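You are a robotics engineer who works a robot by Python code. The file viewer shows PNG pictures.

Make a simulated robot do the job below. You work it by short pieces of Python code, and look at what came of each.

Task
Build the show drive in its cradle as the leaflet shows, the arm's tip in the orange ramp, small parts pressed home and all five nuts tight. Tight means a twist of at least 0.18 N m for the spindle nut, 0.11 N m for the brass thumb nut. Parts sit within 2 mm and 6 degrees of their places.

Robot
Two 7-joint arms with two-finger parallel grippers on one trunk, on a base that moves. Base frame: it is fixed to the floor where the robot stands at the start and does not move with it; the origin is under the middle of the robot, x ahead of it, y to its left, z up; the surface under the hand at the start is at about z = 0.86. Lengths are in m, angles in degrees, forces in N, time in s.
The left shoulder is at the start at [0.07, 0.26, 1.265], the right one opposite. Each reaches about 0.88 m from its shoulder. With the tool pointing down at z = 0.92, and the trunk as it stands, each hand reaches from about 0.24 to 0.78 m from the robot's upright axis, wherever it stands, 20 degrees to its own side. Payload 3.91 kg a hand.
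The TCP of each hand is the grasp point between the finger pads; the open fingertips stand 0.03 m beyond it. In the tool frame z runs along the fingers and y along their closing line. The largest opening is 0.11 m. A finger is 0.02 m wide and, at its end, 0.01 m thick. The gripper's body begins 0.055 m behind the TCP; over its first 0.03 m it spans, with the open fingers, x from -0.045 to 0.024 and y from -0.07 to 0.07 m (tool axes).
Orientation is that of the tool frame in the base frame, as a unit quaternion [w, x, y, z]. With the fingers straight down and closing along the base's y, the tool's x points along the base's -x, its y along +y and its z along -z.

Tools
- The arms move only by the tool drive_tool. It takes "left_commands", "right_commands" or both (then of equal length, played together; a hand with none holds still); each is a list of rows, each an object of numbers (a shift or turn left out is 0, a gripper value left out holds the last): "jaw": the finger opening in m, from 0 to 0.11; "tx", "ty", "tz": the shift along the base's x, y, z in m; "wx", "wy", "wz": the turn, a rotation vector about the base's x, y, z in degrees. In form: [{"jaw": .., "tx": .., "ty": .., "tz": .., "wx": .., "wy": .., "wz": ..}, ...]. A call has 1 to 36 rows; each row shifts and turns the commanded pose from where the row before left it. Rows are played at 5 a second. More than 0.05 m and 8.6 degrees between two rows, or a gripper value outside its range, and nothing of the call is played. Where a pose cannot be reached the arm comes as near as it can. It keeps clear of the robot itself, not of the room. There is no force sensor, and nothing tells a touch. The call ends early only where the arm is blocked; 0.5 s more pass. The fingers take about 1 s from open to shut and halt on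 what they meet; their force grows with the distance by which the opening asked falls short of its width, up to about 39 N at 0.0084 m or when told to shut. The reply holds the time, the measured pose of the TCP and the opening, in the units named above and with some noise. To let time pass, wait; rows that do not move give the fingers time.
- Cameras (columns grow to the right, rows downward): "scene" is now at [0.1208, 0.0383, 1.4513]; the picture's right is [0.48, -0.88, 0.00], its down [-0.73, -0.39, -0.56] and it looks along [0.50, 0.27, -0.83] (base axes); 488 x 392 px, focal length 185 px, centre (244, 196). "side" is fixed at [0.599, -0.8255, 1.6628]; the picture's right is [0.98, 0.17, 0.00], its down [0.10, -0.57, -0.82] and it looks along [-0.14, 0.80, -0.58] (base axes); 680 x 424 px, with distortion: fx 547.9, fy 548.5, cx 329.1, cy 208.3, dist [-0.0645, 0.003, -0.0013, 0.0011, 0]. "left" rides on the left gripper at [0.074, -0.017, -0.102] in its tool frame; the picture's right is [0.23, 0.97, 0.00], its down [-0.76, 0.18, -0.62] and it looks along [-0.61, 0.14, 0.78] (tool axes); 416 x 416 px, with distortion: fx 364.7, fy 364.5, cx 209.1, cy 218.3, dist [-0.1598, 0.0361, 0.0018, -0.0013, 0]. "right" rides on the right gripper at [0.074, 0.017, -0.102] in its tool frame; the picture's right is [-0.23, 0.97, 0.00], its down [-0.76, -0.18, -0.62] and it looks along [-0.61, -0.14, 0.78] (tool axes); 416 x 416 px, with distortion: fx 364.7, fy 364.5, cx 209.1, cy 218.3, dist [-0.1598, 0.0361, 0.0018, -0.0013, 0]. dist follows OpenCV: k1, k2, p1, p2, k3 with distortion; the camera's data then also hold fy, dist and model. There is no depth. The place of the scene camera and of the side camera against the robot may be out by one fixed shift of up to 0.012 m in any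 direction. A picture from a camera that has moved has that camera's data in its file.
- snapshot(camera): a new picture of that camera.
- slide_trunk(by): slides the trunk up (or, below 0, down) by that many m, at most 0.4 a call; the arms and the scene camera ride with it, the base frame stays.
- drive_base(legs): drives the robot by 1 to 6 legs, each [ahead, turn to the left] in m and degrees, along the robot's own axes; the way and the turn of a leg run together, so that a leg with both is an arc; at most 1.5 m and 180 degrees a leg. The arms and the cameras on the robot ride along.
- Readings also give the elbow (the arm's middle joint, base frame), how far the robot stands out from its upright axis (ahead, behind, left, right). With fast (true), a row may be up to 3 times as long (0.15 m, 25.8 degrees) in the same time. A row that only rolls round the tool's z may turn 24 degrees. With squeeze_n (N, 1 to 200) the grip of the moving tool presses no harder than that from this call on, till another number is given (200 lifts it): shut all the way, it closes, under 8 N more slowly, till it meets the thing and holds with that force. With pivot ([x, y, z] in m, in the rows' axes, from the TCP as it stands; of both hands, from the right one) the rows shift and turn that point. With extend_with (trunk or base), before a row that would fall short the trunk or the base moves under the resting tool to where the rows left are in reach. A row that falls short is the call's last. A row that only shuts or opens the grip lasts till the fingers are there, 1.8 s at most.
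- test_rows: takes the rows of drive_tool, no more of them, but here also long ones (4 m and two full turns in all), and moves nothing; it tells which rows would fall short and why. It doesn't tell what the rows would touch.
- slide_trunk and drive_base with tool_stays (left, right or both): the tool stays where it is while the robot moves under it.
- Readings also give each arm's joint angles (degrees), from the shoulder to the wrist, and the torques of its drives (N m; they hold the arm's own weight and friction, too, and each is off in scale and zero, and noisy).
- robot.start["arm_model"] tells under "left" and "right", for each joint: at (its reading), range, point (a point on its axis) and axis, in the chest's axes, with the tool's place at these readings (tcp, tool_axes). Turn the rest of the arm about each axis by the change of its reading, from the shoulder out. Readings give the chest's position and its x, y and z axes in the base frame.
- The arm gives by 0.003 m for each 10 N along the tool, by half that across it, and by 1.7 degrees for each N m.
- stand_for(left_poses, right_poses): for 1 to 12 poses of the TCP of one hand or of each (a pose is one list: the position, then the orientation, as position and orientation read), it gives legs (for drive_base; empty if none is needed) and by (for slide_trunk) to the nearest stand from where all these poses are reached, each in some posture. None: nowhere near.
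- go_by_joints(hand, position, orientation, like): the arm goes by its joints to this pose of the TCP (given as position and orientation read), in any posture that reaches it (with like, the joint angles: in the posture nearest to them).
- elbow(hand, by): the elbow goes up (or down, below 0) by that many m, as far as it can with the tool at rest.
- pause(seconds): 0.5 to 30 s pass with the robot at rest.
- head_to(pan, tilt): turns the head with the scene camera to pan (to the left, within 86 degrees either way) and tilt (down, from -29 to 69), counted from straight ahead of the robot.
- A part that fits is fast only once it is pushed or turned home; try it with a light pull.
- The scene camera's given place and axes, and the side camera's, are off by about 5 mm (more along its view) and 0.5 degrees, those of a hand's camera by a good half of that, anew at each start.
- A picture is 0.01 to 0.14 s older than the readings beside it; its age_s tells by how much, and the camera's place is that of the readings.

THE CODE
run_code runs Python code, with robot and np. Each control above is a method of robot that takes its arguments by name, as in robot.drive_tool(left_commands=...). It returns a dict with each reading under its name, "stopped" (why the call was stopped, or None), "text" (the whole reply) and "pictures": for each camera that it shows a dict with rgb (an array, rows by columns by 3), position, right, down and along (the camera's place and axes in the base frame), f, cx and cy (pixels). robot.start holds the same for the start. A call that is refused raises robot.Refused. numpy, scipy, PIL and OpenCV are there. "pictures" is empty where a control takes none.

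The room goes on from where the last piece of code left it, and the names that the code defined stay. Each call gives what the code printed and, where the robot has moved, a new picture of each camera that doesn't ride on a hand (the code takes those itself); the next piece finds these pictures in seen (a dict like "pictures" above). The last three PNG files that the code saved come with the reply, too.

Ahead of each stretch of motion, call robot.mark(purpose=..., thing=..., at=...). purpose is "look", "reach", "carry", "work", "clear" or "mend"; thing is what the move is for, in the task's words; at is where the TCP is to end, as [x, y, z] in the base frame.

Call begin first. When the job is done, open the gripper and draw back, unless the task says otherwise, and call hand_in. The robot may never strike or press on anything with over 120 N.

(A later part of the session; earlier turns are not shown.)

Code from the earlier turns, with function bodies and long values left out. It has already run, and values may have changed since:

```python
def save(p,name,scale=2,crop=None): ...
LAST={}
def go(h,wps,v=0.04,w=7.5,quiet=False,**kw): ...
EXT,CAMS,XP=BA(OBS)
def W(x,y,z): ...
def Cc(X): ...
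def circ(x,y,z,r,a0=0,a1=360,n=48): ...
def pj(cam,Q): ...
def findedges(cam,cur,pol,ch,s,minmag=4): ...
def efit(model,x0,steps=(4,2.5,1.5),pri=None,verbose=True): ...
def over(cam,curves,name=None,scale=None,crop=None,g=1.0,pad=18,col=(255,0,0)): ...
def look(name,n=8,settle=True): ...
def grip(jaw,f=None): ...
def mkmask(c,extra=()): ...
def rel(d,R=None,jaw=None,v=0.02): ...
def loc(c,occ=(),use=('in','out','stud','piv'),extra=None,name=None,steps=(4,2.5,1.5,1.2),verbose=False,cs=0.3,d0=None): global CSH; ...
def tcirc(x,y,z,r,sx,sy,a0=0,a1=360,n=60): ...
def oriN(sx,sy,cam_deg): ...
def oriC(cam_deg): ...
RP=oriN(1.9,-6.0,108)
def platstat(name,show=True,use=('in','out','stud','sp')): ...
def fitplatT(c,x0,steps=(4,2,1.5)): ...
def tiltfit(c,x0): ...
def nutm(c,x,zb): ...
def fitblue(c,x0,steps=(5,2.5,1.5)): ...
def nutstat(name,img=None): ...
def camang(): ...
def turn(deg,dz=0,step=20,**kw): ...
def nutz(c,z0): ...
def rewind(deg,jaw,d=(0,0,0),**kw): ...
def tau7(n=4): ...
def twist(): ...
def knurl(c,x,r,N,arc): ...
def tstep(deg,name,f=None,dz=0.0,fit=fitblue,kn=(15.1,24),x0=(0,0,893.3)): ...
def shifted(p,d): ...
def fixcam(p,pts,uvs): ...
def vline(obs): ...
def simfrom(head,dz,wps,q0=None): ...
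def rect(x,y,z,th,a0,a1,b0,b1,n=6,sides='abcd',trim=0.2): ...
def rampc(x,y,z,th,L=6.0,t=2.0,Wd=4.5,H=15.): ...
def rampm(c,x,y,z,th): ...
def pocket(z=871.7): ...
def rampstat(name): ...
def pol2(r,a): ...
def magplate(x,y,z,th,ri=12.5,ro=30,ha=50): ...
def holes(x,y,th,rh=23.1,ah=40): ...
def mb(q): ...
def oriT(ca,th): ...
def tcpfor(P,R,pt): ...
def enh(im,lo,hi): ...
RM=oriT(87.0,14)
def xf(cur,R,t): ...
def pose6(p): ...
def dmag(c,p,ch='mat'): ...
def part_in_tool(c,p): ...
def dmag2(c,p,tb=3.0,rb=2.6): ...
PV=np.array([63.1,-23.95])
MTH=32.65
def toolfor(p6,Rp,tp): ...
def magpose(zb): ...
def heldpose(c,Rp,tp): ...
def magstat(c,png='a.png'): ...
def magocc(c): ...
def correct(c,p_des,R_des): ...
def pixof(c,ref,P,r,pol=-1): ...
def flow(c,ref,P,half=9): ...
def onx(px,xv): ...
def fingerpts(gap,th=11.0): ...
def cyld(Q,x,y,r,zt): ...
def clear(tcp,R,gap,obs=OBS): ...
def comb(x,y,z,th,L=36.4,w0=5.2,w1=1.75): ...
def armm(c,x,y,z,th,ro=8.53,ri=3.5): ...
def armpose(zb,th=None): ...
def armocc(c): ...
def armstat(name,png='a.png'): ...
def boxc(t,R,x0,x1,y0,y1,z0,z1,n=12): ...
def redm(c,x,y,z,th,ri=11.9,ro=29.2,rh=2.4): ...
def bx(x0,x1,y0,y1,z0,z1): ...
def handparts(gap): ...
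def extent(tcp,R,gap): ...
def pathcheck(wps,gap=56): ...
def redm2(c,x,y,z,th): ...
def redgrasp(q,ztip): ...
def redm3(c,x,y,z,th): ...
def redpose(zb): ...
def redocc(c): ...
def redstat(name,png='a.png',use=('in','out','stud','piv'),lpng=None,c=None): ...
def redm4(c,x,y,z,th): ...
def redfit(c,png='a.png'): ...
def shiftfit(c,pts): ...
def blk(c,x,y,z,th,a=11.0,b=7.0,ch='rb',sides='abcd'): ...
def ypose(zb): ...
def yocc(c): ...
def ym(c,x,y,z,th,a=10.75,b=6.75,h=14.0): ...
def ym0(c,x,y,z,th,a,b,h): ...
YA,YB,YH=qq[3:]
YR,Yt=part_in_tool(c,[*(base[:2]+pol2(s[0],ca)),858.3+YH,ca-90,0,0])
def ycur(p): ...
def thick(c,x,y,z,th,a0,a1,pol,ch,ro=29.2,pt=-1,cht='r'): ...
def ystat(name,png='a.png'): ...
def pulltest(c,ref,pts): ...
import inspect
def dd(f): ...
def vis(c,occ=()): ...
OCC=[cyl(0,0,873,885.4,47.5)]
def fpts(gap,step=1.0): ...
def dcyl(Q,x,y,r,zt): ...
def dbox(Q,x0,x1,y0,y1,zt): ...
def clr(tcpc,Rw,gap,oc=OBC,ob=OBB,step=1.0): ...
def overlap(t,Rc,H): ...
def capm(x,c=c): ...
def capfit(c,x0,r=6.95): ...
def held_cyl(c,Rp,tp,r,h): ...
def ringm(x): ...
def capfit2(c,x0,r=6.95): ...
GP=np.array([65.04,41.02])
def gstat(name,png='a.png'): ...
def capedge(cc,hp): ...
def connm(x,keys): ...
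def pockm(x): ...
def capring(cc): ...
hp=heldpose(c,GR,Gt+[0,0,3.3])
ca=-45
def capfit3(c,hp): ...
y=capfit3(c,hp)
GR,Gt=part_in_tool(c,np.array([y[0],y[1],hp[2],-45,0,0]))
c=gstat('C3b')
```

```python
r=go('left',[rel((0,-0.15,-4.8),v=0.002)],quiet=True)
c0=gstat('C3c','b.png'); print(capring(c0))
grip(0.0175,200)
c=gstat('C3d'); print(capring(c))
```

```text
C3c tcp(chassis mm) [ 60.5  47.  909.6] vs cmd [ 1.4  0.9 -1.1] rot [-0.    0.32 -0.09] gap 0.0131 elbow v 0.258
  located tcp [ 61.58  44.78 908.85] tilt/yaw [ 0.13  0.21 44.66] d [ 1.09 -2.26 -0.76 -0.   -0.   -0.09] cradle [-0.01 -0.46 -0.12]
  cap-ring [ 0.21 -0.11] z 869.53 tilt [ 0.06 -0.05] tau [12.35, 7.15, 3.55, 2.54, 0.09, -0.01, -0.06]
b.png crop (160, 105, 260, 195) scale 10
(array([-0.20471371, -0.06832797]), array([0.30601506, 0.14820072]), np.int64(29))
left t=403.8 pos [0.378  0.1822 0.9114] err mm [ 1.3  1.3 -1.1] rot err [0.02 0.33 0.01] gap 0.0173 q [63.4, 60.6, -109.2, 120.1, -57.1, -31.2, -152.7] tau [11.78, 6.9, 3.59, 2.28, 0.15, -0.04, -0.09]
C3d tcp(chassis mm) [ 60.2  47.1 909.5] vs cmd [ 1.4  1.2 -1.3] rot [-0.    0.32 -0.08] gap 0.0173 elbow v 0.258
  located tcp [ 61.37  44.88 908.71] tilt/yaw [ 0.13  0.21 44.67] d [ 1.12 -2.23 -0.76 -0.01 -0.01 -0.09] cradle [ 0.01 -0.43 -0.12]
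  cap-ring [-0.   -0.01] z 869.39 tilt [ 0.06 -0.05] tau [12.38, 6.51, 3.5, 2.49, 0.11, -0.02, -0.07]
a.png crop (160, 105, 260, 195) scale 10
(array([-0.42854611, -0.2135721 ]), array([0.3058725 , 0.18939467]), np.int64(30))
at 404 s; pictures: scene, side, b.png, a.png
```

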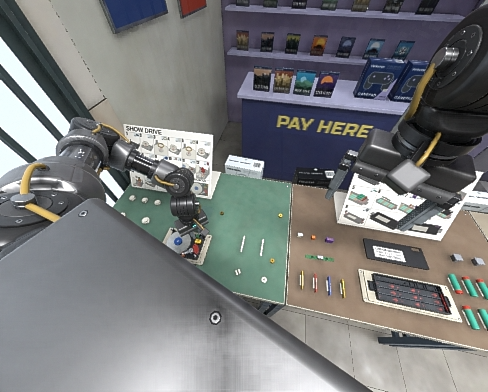

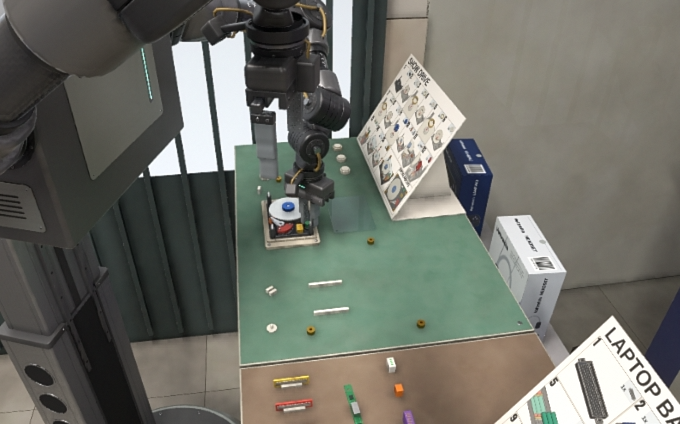

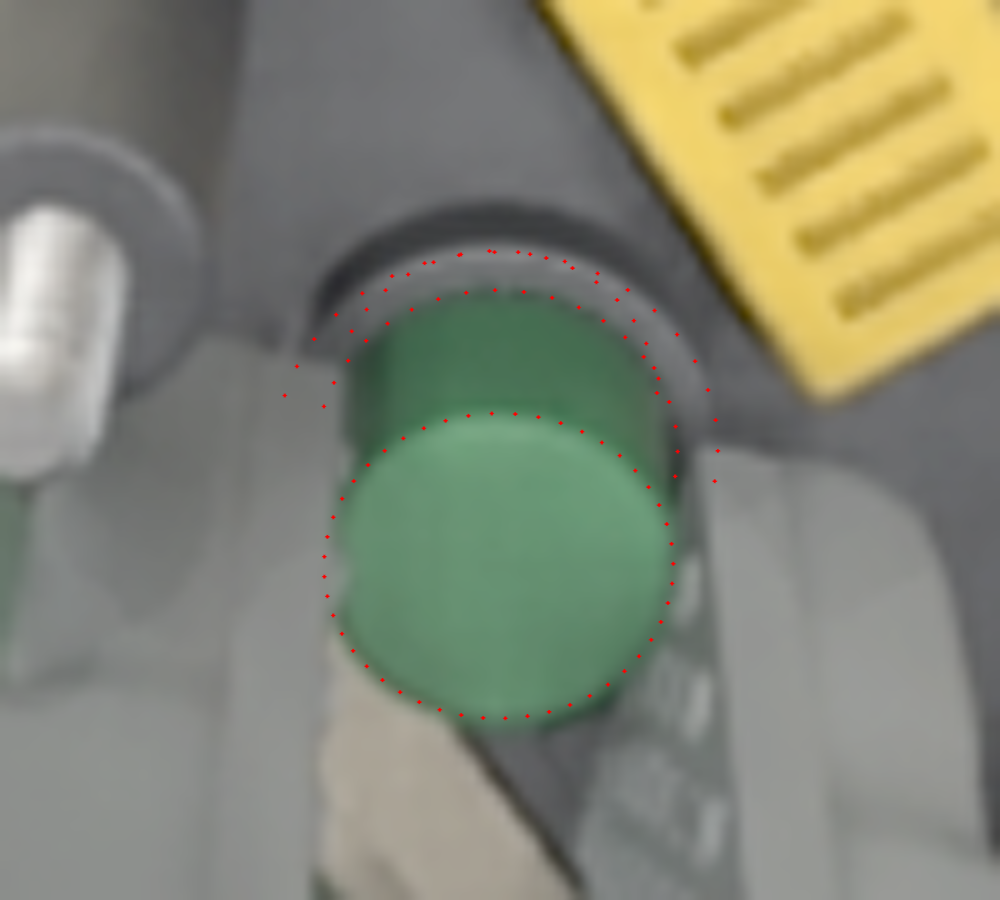

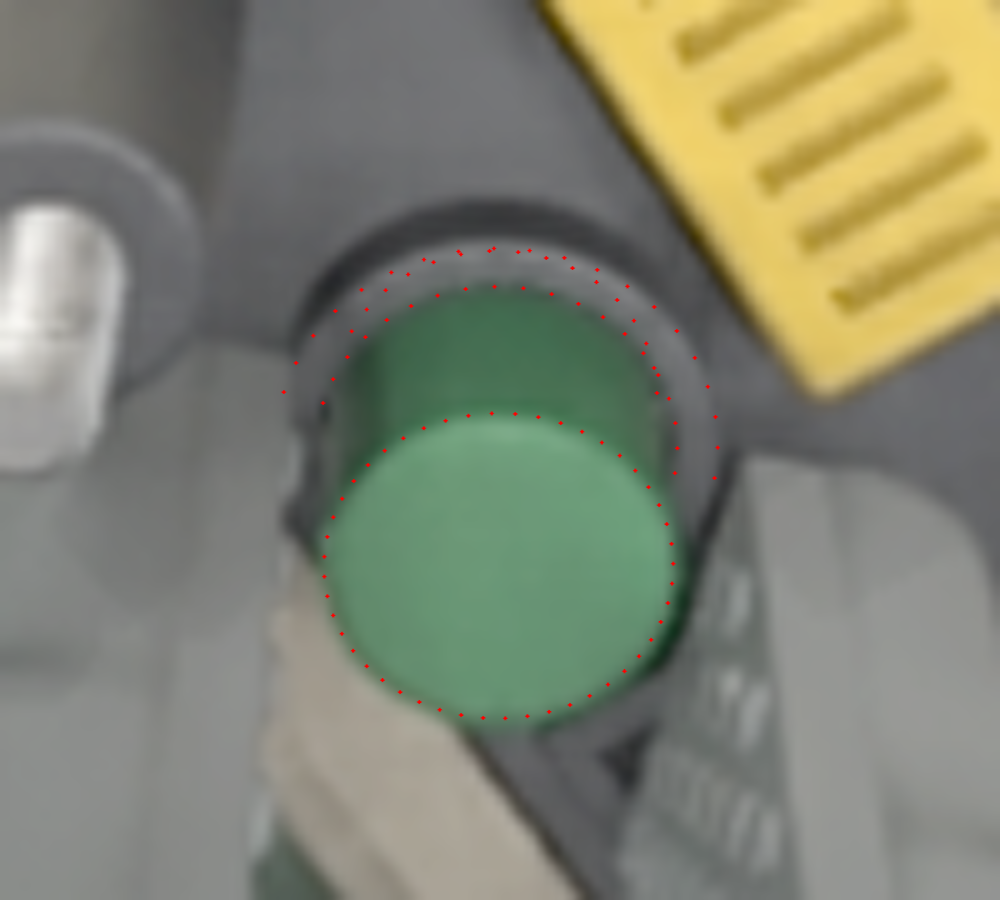

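```python
print(clr([63.4,42.7,914.3],c['tcp'][1],0.0))
robot.mark(purpose='work',thing='green cap (press home)',at=[float(v) for v in W(63.4,42.8,914.3)])
r=go('left',[rel((0,0,8.5),v=0.005),rel((2.0,-2.0,8.8),jaw=0.0,v=0.005)],quiet=True)
grip(0.0,38)
c=look('C3e'); c=loc(c,OCC,cs=0.5); CAMS['C3e']=c
z0=Cc(c['tcp'][0])[0][2]
r=go('left',[rel((0,0,914.4-z0-6.0),v=0.002)],quiet=True)
c=look('C3f'); c=loc(c,OCC,cs=0.5); CAMS['C3f']=c; print(LAST['left_joint torques'])
save(c,'a.png',10,crop=(160,95,260,185))
```

```text
{'platter': 16.6, 'post': 5.6, 'stud': 6.2, 'ring': 9.8, 'blue': 47.6, 'pinA': 28.9, 'conn': 1.8, 'rib': 17.5, 'rim': 10.7}
left t=405.7 pos [0.3758 0.1786 0.9192] err mm [ 0.3  0.2 -2.1] rot err [0.02 0.33 0.01] gap 0.0 q [64.4, 60.8, -109.0, 121.9, -59.0, -31.2, -150.6] tau [12.45, 6.48, 3.58, 2.24, 0.14, -0.01, -0.07]
C3e tcp(chassis mm) [ 62.5  44.  918.5] vs cmd [ 0.5  0.6 -1. ] rot [ 0.03  0.32 -0.02] gap 0.0 elbow v 0.261
  located tcp [ 63.21  42.84 918.15] tilt/yaw [ 0.15  0.16 44.79] d [ 0.76 -1.18 -0.36  0.01 -0.03 -0.02] cradle [-0.11 -0.47  0.01]
C3f tcp(chassis mm) [ 63.3  44.  915.6] vs cmd [ 0.7 -0.1  5.8] rot [ 0.04  0.36 -0.1 ] gap 0.0 elbow v 0.261
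  located tcp [ 63.47  42.19 915.57] tilt/yaw [ 0.09  0.23 44.68] d [ 0.21 -1.84  0.02 -0.09 -0.07 -0.06] cradle [-0.06 -0.56 -0.05]
[8.81, 5.01, 1.89, -0.38, 0.82, -0.4, -0.1]
at 408 s; pictures: scene, side, a.png
```

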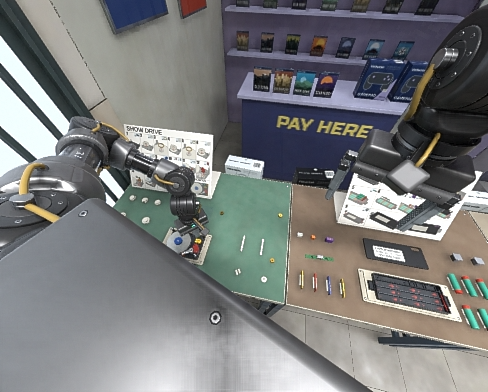

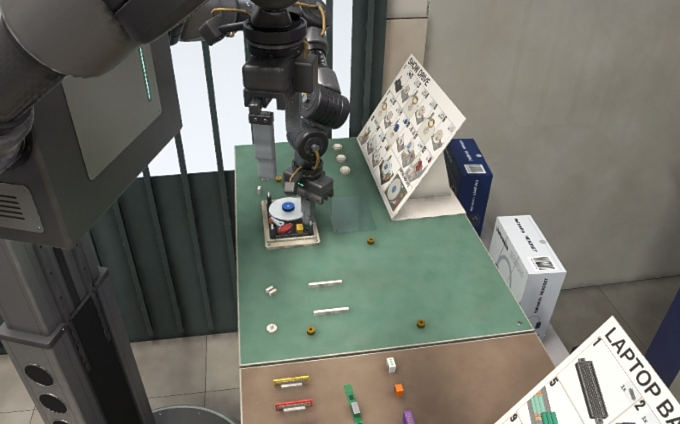

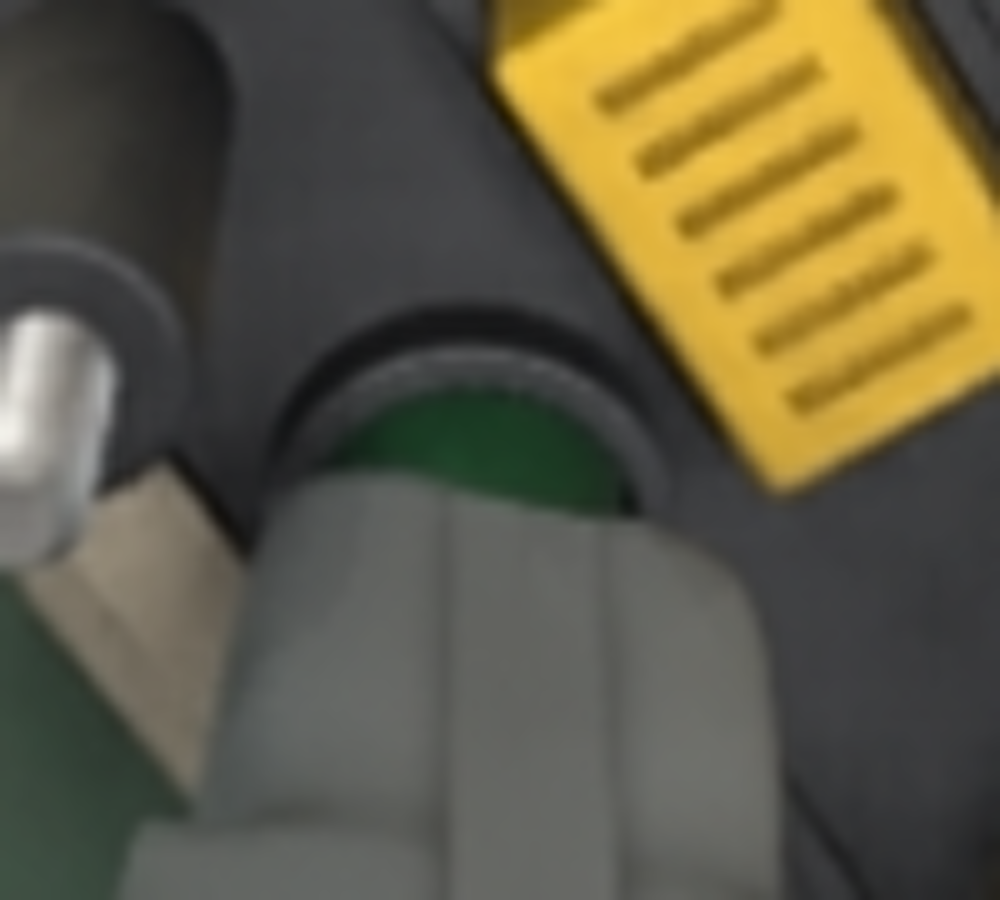

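```python
r=go('left',[rel((0,0,9.5),v=0.005)],quiet=True)
r=go('left',[rel((-1.6,1.9,9.5-9.0),jaw=0.0185,v=0.005)],quiet=True,squeeze_n=200)
grip(0.0185,200)
c=gstat('C3g'); print(capring(c))
```

```text
left t=409.8 pos [0.3786 0.1816 0.9195] err mm [ 1.8  1.1 -2.1] rot err [0.02 0.33 0.01] gap 0.0181 q [64.3, 61.2, -108.6, 121.5, -58.9, -30.8, -151.4] tau [12.31, 6.29, 3.29, 2.46, 0.16, -0.04, -0.05]
C3g tcp(chassis mm) [ 60.7  47.1 918.4] vs cmd [ 1.5  1.1 -1.4] rot [ 0.01  0.38 -0.05] gap 0.0181 elbow v 0.262
  located tcp [ 61.13  45.14 918.06] tilt/yaw [ 0.21  0.21 44.78] d [ 0.41 -1.92 -0.3   0.04 -0.01 -0.01] cradle [-0.1  -0.54 -0.04]
  cap-ring [-0.28  0.23] z 878.74 tilt [0.03 0.02] tau [12.4, 6.43, 3.33, 2.57, 0.11, -0.04, -0.12]
a.png crop (160, 105, 260, 195) scale 10
(array([-0.96122983,  0.31014937]), array([0.17102759, 0.05469666]), np.int64(29))
at 410 s; pictures: scene, side, a.png
```

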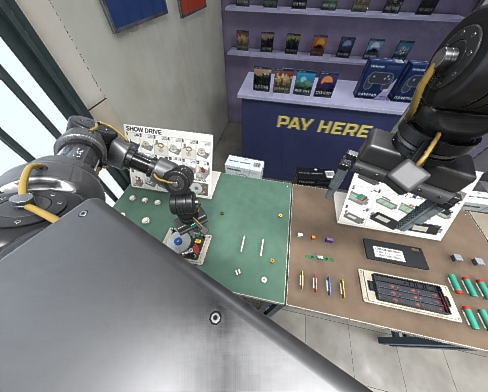

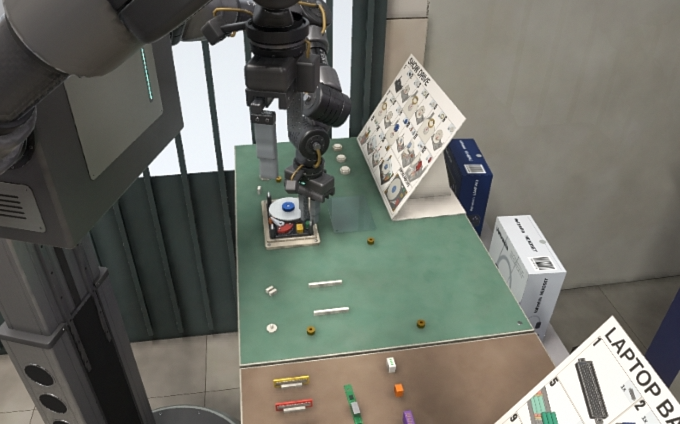

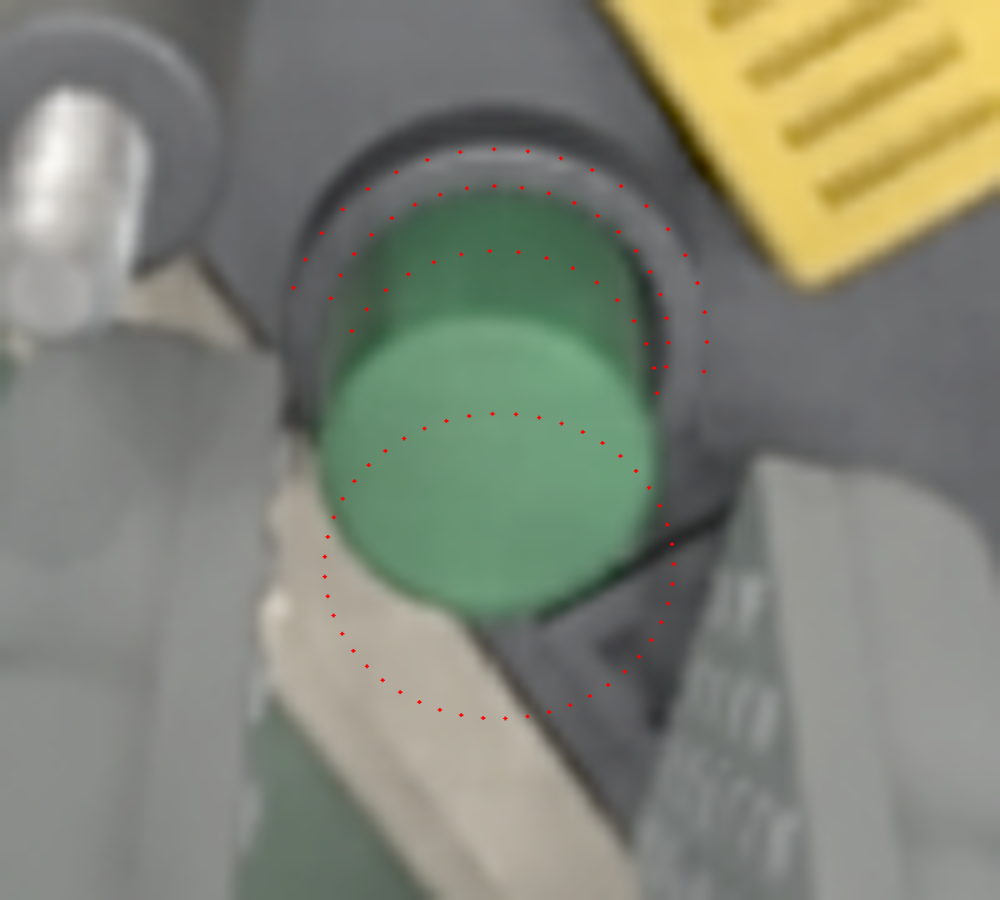

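```python
def ringb(x):
    o=[]
    for k in ['U3b','U2b','V2b','C2a','U3a','C3a','C3g','Y2b']:
        cc=CAMS[k]; cp=Cc(cc['position'])[0]; a=np.degrees(np.arctan2(cp[1]-41,cp[0]-65))
        o.append((cc,circ(x[0],x[1],x[2],x[4],a-45,a+45,14),-1,'g'))
        o.append((cc,circ(x[0],x[1],x[3],x[5],a-45,a+45,14),1,'g'))
        if k in('U3b','U2b','V2b','U3a','Y2b'):
            o.append((cc,circ(x[0],x[1],x[2],x[6],a+135,a+225,14),1,'g'))
            o.append((cc,circ(x[0],x[1],x[7],x[8],a+135,a+225,14),-1,'g'))
    return o
for k in ['U3b','U2b','V2b','C2a','U3a','C3a','C3g','Y2b']: mkmask(CAMS[k])
xb=efit(ringb,np.array([65,41,874.3,870,9.3,9.3,7.6,870,7.6]),steps=(1.3,1.1,1.0),pri=lambda x:np.array([(x[4]-x[5])/0.15,(x[6]-x[8])/0.15]))
cc=CAMS['C3g']
xt=efit(lambda y:[(cc,circ(y[0],y[1],y[2],6.95,n=48),-1,'mat') if False else (cc,circ(y[0],y[1],y[2],6.95,-110,20,24),-1,'g'),(cc,circ(y[0],y[1],y[2],6.95,60,150,20),1,'r'),(cc,circ(y[0],y[1],y[2],6.95,190,240,10),-1,'g')],[64.7,41.7,885],steps=(2,1.5,1.2))
over(cc,[circ(*xt,6.95),circ(xb[0],xb[1],xb[2],xb[4],-110,20,20),circ(xb[0],xb[1],xb[3],xb[5],-110,20,20)],'a.png',scale=14,crop=(180,110,240,175),g=0.6)
```

```text
fit [ 65.04  41.   874.06 869.3    9.24   9.21   7.68 869.63   7.64] sd [0.01 0.02 0.2  0.27 0.06 0.08 0.08 0.33 0.13] n [14, 14, 14, 14, 14, 14, 14, 14, 14, 14, 14, 14, 14, 14, 14, 14, 14, 14, 14, 14, 14, 14, 9, 12, 10, 10] med px [0.1, 0.1, 0.1, 0.09, 0.1, 0.2, 0.1, 0.1, 0.1, 0.09, 0.01, 0.09, 0.24, 0.4, 0.01, 0.1, 0.05, 0.1, 0.51, 0.5, 0.16, 0.1, 0.5, 0.65, 0.3, 0.5]
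fit [ 65.31  41.5  885.94] sd [0.17 0.1  0.37] n [24, 13, 10] med px [0.09, 0.1, 0.12]
a.png crop (180, 110, 240, 175) scale 14
at 410 s; pictures: a.png
```

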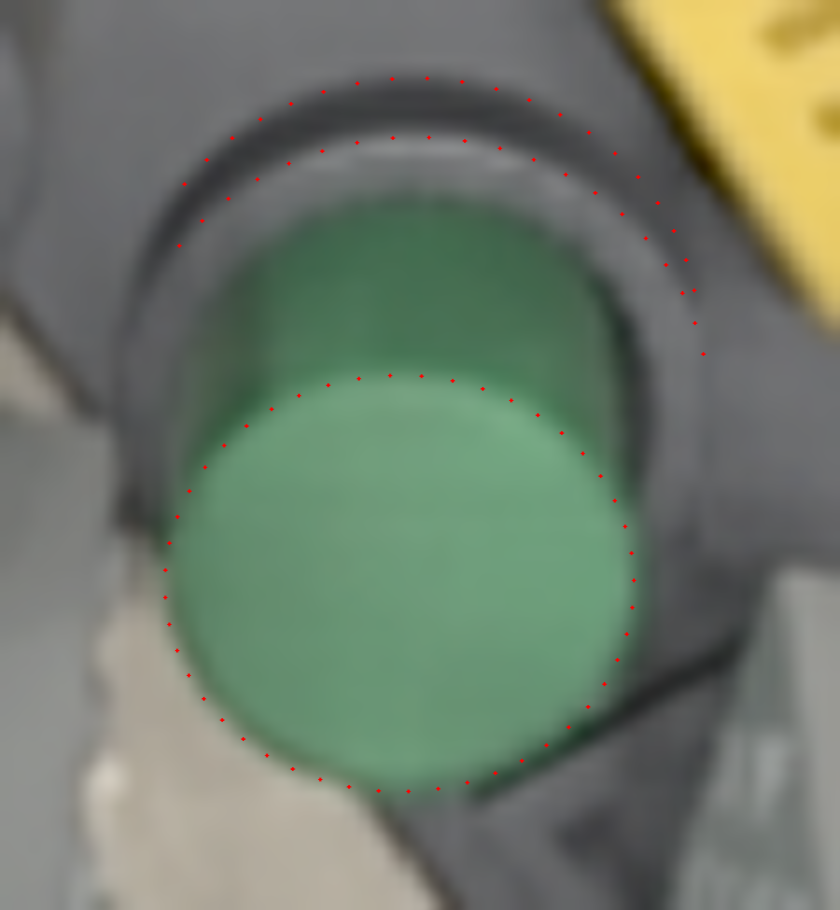

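```python
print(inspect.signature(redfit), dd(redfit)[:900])
print('YH',YH,'Yt',Yt)
for k in ['Y2b','Y2c','Y2d','Y2f','Y2g']:
    print(k,heldpose(CAMS[k],YR,Yt).round(2))
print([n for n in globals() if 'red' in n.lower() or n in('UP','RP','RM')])
```

```text
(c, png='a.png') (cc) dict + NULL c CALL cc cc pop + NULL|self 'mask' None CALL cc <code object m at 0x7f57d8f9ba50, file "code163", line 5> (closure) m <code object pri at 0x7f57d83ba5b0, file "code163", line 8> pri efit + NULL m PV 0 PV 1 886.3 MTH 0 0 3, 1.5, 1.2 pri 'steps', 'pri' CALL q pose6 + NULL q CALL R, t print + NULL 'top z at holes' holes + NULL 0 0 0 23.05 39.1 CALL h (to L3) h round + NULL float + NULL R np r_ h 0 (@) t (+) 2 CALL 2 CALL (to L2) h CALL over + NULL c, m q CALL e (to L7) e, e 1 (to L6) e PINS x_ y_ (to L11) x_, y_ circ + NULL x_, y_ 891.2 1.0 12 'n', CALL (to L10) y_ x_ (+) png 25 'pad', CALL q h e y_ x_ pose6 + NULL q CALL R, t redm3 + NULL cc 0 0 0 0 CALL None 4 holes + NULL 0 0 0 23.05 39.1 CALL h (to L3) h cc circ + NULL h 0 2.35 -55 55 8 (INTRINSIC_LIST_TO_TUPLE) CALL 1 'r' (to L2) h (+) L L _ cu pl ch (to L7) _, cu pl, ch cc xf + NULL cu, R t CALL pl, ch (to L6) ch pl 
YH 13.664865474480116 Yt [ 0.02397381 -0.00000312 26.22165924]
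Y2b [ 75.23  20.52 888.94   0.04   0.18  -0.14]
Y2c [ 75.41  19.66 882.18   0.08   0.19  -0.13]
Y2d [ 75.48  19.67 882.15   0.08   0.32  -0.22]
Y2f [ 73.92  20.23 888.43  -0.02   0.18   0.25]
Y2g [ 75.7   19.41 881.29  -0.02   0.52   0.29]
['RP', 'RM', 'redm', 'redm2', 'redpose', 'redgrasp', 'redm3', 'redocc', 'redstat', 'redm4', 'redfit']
at 410 s; pictures: none, as the robot has not moved
```

```python
print(dd(redm3)[:700]); print(RP,RM)
def redmv(q,keys):
    o=[]
    for k in keys:
        cc=CAMS[k]
        for (_,cu,pl,ch) in redm3(cc,q[0],q[1],q[2],q[3])[:4]:
            o.append((cc,cu,pl,ch))
    return o
for k in ['U3a','U3b','C2a','C2b','C3a','U2h']: mkmask(CAMS[k])
for keys in (['U3a','U3b','C2a','C2b','C3a'],['U3a','U3b'],['C2a','C2b','C3a']):
    q=efit(lambda q:redmv(q,keys),np.array([PV[0],PV[1],887.3,MTH]),steps=(2.5,1.5,1.2))
over(CAMS['C2b'],[e[1] for e in redmv(q,['C2b'])],'a.png',pad=20)
print(MTH)
```

```text
redm + NULL c, x y, z th CALL L, c circ + NULL x, y z 29.2 th 40 (-) th 40 (+) 24 CALL -1 'r' L 1 None (+)
[[ 0.79895832  0.59482253 -0.08861019]
 [ 0.59132468 -0.80385651 -0.06441912]
 [-0.10954782 -0.0009292  -0.99398109]] [[ 0.93500651  0.26723838  0.23312331]
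 [ 0.25930025 -0.96363045  0.06465081]
 [ 0.2419219   0.         -0.97029573]]
fit [ 62.42 -23.45 887.25  31.42] sd [0.03 0.03 0.07 0.06] n [16, 12, 10, 10, 15, 12, 10, 9, 24, 12, 10, 9, 24, 12, 10, 10, 24, 12, 10, 10] med px [0.29, 0.19, 0.1, 0.09, 0.3, 0.2, 0.15, 0.21, 0.11, 0.1, 0.0, 0.51, 0.2, 0.1, 0.1, 0.41, 0.1, 0.15, 0.4, 0.21]
fit [ 62.32 -23.77 886.89  31.48] sd [0.09 0.09 0.2  0.12] n [16, 12, 10, 10, 14, 12, 10, 9] med px [0.11, 0.1, 0.09, 0.12, 0.11, 0.19, 0.04, 0.3]
fit [ 62.18 -23.47 886.6   31.43] sd [0.04 0.03 0.11 0.07] n [24, 12, 10, 9, 24, 12, 10, 10, 24, 12, 10, 10] med px [0.11, 0.1, 0.1, 0.2, 0.1, 0.2, 0.1, 0.1, 0.19, 0.1, 0.3, 0.1]
a.png crop (261, 0, 378, 136) scale 7.353
32.65
at 410 s; pictures: a.png
```

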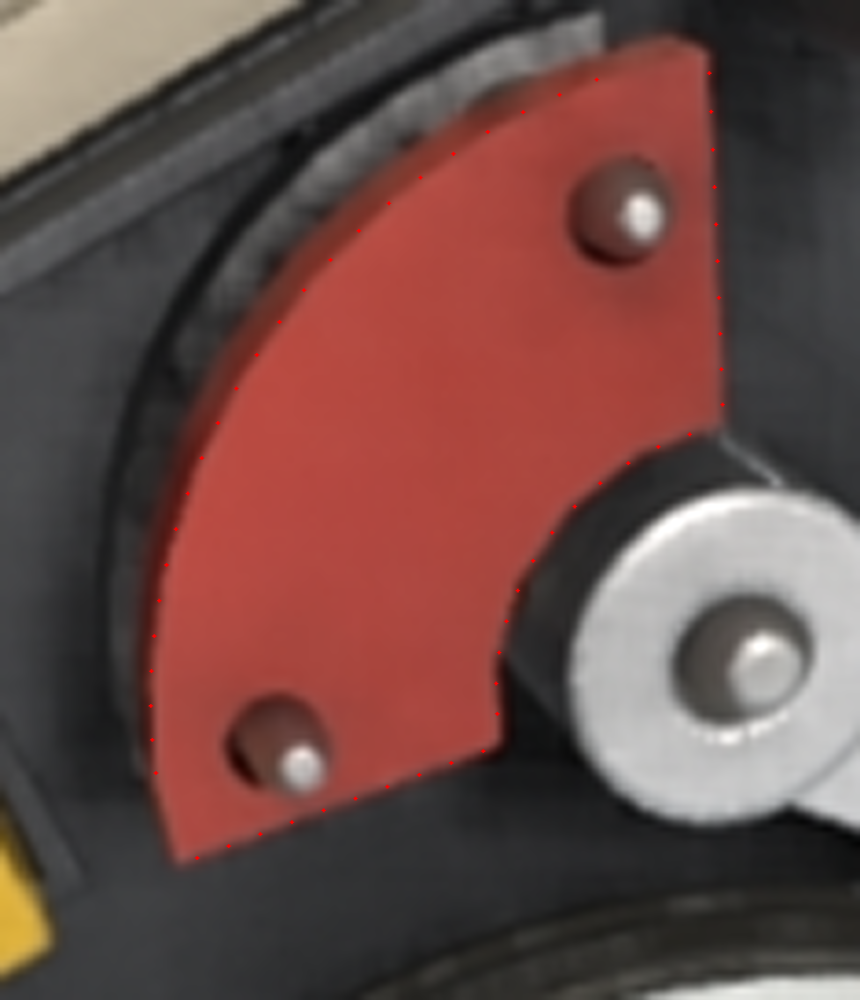

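```python
robot.mark(purpose='work',thing='green cap (check that it is fast)',at=[float(v) for v in W(61.2,44.7,909.5)])
r=go('left',[rel((0.0,-0.45,-8.5),v=0.004)],quiet=True)
c0=gstat('C3h','b.png'); print(capring(c0))
grip(0.0,1)
c=gstat('C3i'); print(capring(c))
```

```text
C3h tcp(chassis mm) [ 60.9  47.3 910.3] vs cmd [ 2.2  1.2 -0.9] rot [ 0.03  0.37 -0.04] gap 0.0181 elbow v 0.259
  located tcp [ 61.35  44.8  909.8 ] tilt/yaw [ 0.19  0.22 44.71] d [ 0.48 -2.49 -0.54 -0.01 -0.   -0.09] cradle [-0.08 -0.54 -0.09]
  cap-ring [-0.05 -0.11] z 870.49 tilt [ 0.02 -0.  ] tau [12.76, 7.12, 3.43, 2.6, 0.15, -0.03, -0.07]
b.png crop (160, 105, 260, 195) scale 10
(array([-1.02384098,  0.28029329]), array([0.2826318 , 0.10614266]), np.int64(30))
left t=412.9 pos [0.3778 0.1818 0.9117] err mm [ 1.5  1.4 -1.4] rot err [0.02 0.33 0.01] gap 0.0138 q [63.1, 60.8, -108.7, 120.2, -57.5, -31.2, -152.7] tau [12.15, 6.6, 3.38, 2.67, 0.09, 0.06, -0.08]
C3i tcp(chassis mm) [ 60.8  46.9 910.1] vs cmd [ 1.8  1.2 -1.2] rot [ 0.02  0.38 -0.05] gap 0.0138 elbow v 0.257
  located tcp [ 61.23  44.42 909.53] tilt/yaw [ 0.19  0.24 44.69] d [ 0.48 -2.46 -0.54 -0.   -0.01 -0.09] cradle [-0.1  -0.49 -0.09]
  cap-ring [-0.17 -0.5 ] z 870.22 tilt [ 0.01 -0.01] tau [12.58, 6.58, 3.45, 2.44, 0.12, 0.01, -0.07]
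a.png crop (160, 105, 260, 195) scale 10
(array([-0.34024367, -0.6355163 ]), array([0.24502756, 0.13156865]), np.int64(29))
at 413 s; pictures: scene, side, b.png, a.png
```

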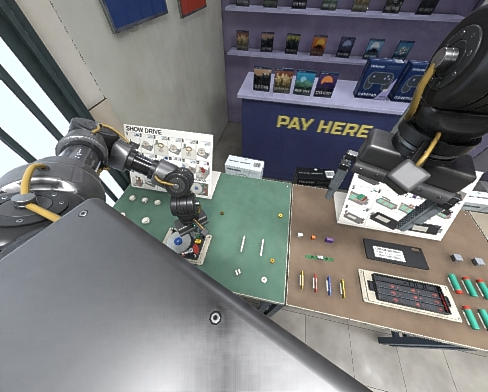

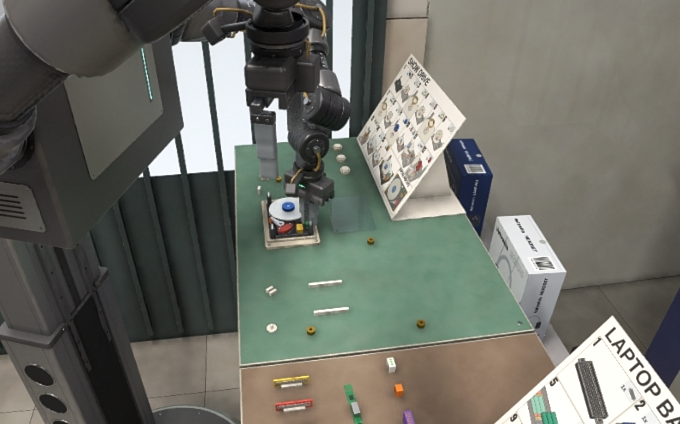

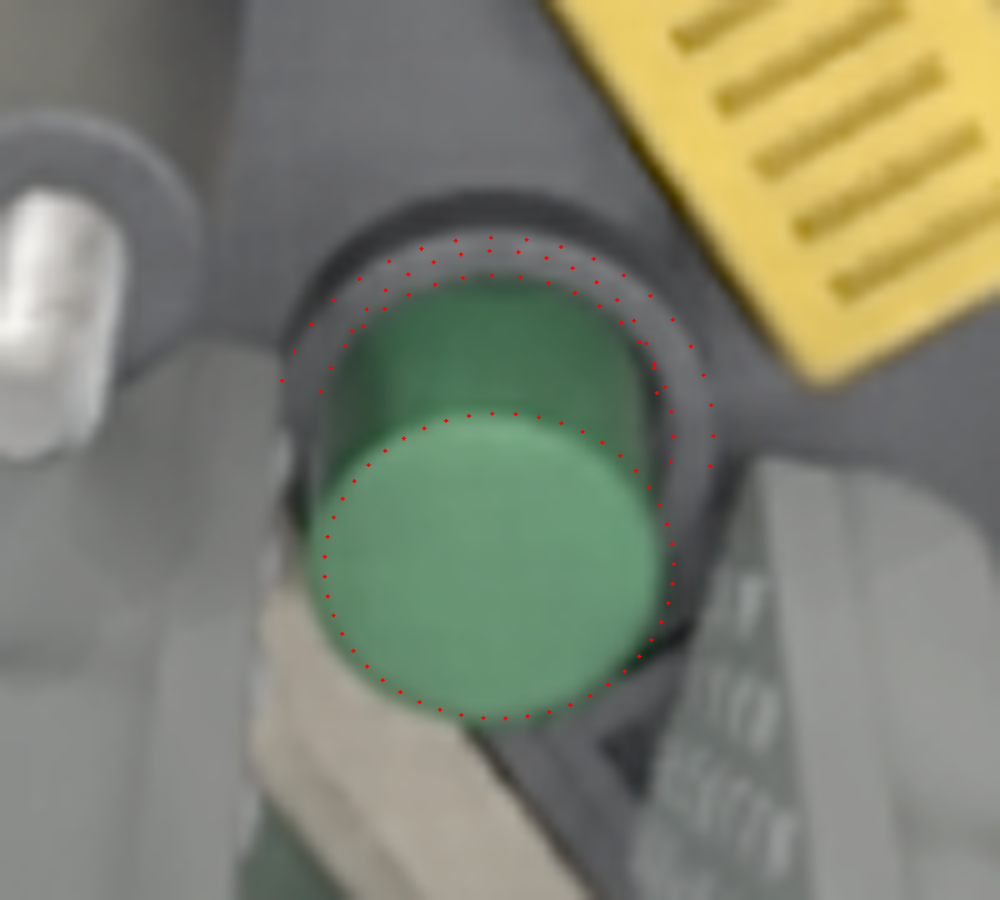

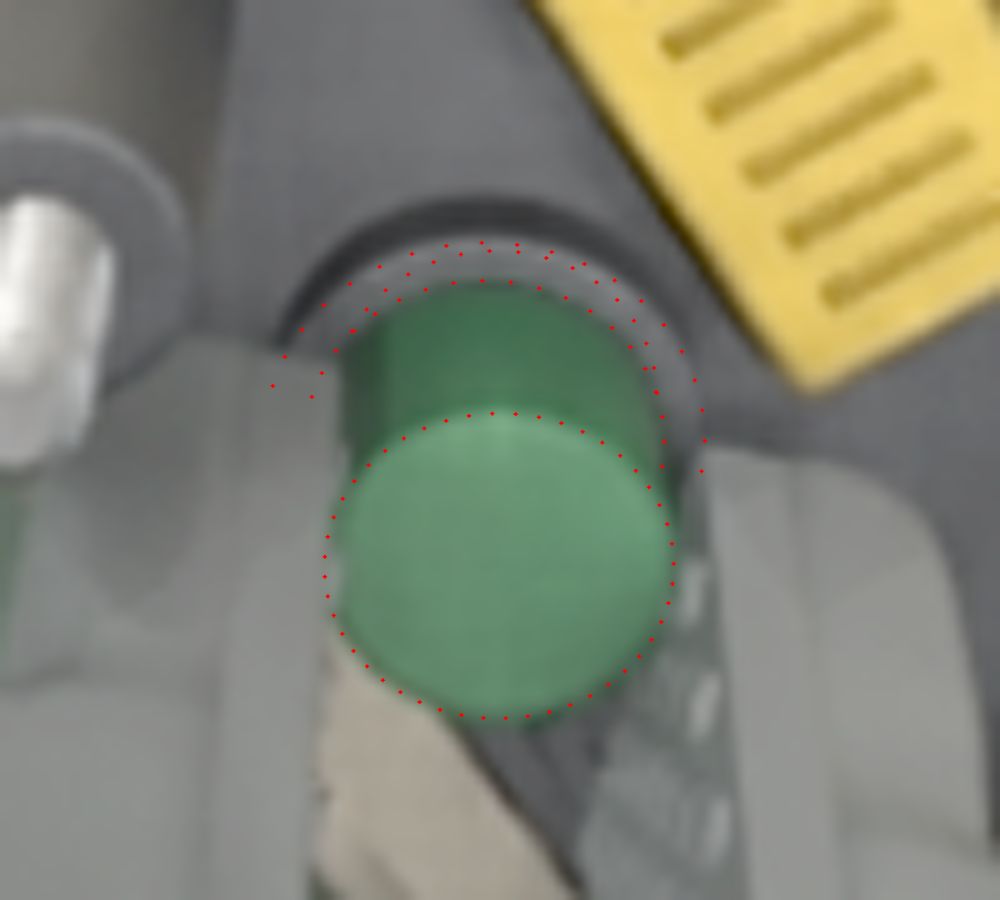

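```python
robot.mark(purpose='mend',thing='green cap (lift clear, press home again)',at=[float(v) for v in W(61.5,44.8,909.5)])
grip(0.0,25)
r=go('left',[rel((0.2,0.3,4),v=0.004),rel((0.3,0.4,26),v=0.011)],quiet=True)
c=look('C4a'); Gt2=Gt+np.array([0,0,0.3]); c=loc(c,OCC+[held_cyl(c,GR,Gt2,7.2,15)],cs=0.5); CAMS['C4a']=c; mkmask(c)
hp=heldpose(c,GR,Gt2); y=capfit3(c,hp); print(hp[:3].round(2),y.round(2))
GR,Gt=part_in_tool(c,np.array([y[0],y[1],hp[2],-45,0,0])); print(Gt)
d=np.r_[GP-y,875.3-hp[2]]; print(d); assert np.abs(d[:2]).max()<2
r=go('left',[rel((d[0]+0.3,d[1],d[2]+5),v=0.008),rel((d[0]+0.3,d[1],d[2]),v=0.003)],quiet=True)
c=gstat('C4b')
```

```text
left t=413.9 pos [0.3779 0.1818 0.9117] err mm [ 1.6  1.4 -1.4] rot err [0.02 0.33 0.01] gap 0.0128 q [63.1, 60.8, -108.7, 120.2, -57.5, -31.1, -152.7] tau [12.6, 7.35, 3.57, 2.14, 0.17, -0.01, -0.1]
C4a tcp(chassis mm) [ 61.1  46.1 935.7] vs cmd [ 0.6  0.7 -1.6] rot [-0.05  0.35 -0.07] gap 0.0128 elbow v 0.262
  located tcp [ 61.75  44.77 935.65] tilt/yaw [ 0.17  0.23 44.87] d [ 0.67 -1.3  -0.05  0.05  0.01  0.11] cradle [-0.1  -0.55  0.14]
fit [65.41 40.77] sd [0.07 0.08] n [14, 9, 0] med px [0.11, 0.71, None]
[ 65.42  40.89 896.03] [65.41 40.77]
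[ 5.30396963  0.06953217 39.6328207 ]
[ -0.37323358   0.25187143 -20.73031297]
C4b tcp(chassis mm) [ 60.2  46.6 914.8] vs cmd [ 0.6  1.6 -1.8] rot [-0.02  0.42 -0.11] gap 0.0128 elbow v 0.26
  located tcp [ 61.66  45.12 914.54] tilt/yaw [ 0.23  0.27 44.68] d [ 1.5  -1.49 -0.23  0.04  0.   -0.05] cradle [-0.03 -0.56 -0.09]
  cap-ring [0.24 0.04] z 874.92 tilt [-0.06  0.04] tau [12.54, 7.14, 3.26, 2.57, 0.08, 0.0, -0.05]
a.png crop (160, 105, 260, 195) scale 10
at 417 s; pictures: scene, side, a.png
```

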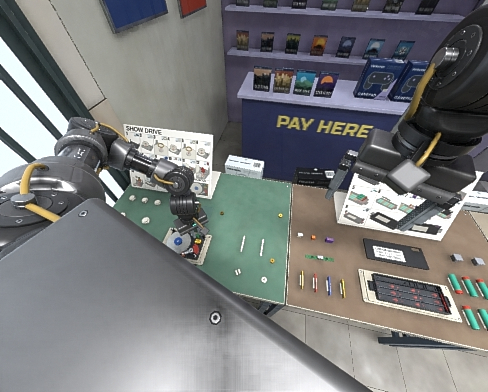

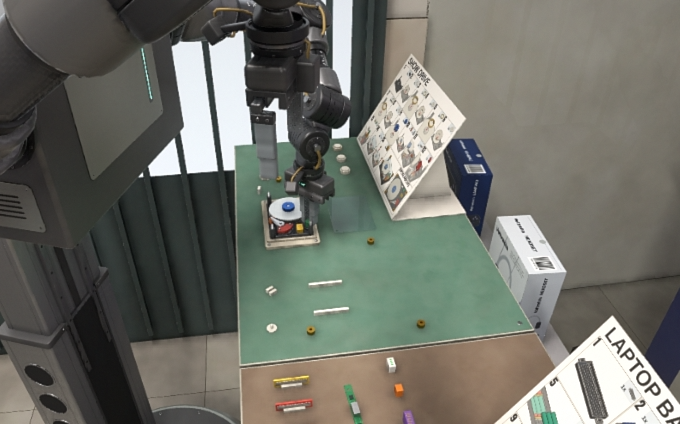

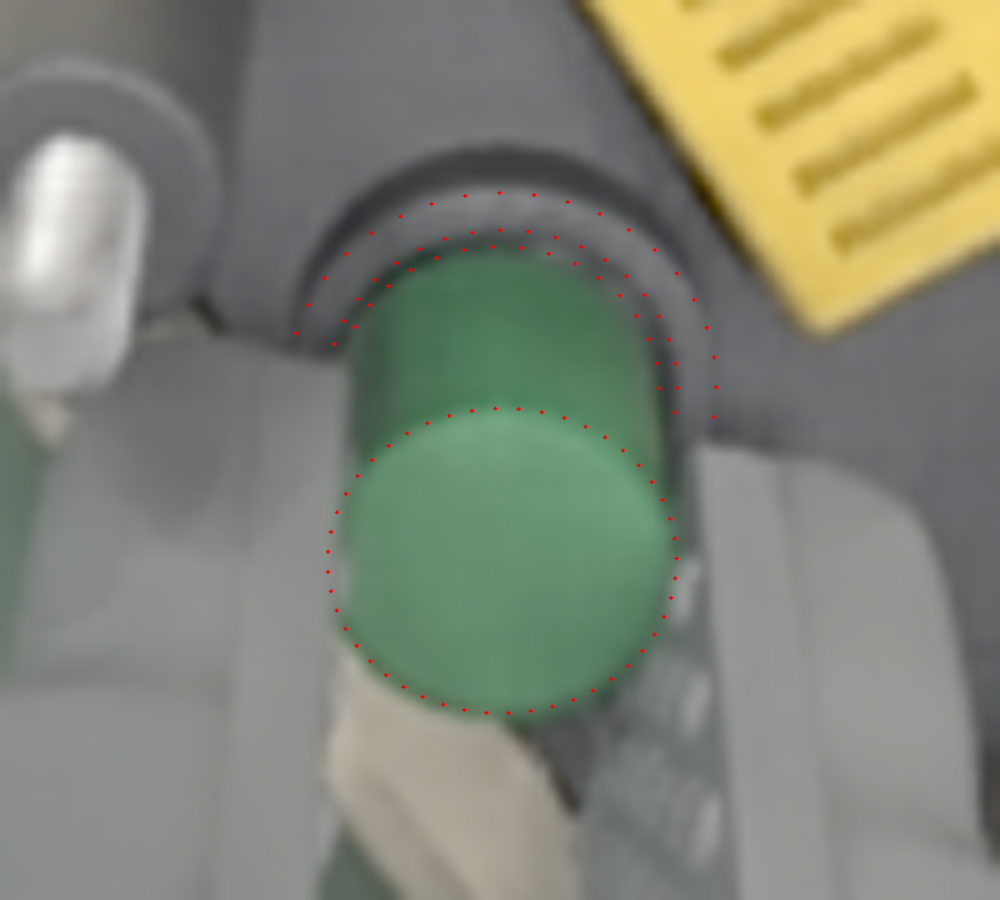

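```python
robot.mark(purpose='work',thing='green cap (press home)',at=[float(v) for v in W(61.5,44.9,909.2)])
r=go('left',[rel((-0.1,0,-5.2),v=0.002),rel((-0.1,0,-10.9),v=0.0015)],quiet=True)
c0=gstat('C4c','b.png'); print(capring(c0))
grip(0.0180,200)
c=gstat('C4d'); print(capring(c))
```

```text
C4c tcp(chassis mm) [ 62.   45.9 910. ] vs cmd [ 0.6 -0.4  4.3] rot [-0.01  0.24 -0.14] gap 0.0128 elbow v 0.258
  located tcp [ 61.92  44.5  909.34] tilt/yaw [ 0.08  0.16 44.61] d [-0.04 -1.43 -0.63  0.   -0.   -0.09] cradle [-0.02 -0.47 -0.14]
  cap-ring [ 0.56 -0.47] z 869.72 tilt [ 0.11 -0.05] tau [8.33, 5.51, 1.28, 1.71, 0.49, 0.49, -0.07]
b.png crop (160, 105, 260, 195) scale 10
(array([ 0.03628359, -0.05373598]), array([0.36453569, 0.21291188]), np.int64(29))
left t=420.4 pos [0.3776 0.1809 0.9061] err mm [ 0.6  0.4 -1.3] rot err [-0.01  0.17  0.01] gap 0.0188 q [61.9, 60.5, -108.0, 119.5, -57.0, -31.7, -153.5] tau [12.57, 7.71, 3.51, 2.53, 0.07, 0.0, -0.08]
C4d tcp(chassis mm) [ 60.7  46.3 904.8] vs cmd [ 0.6  1.  -0.8] rot [-0.03  0.24 -0.15] gap 0.0188 elbow v 0.26
  located tcp [ 61.84  44.27 904.38] tilt/yaw [ 0.06  0.17 44.6 ] d [ 1.18 -2.06 -0.42 -0.   -0.   -0.09] cradle [-0.11 -0.38 -0.16]
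  cap-ring [ 0.49 -0.7 ] z 864.76 tilt [ 0.1  -0.07] tau [12.16, 7.44, 3.47, 2.53, 0.14, 0.01, -0.09]
a.png crop (160, 105, 260, 195) scale 10
(array([-0.1073188 , -0.45514967]), array([0.28023948, 0.06687598]), np.int64(30))
at 421 s; pictures: scene, side, b.png, a.png
```

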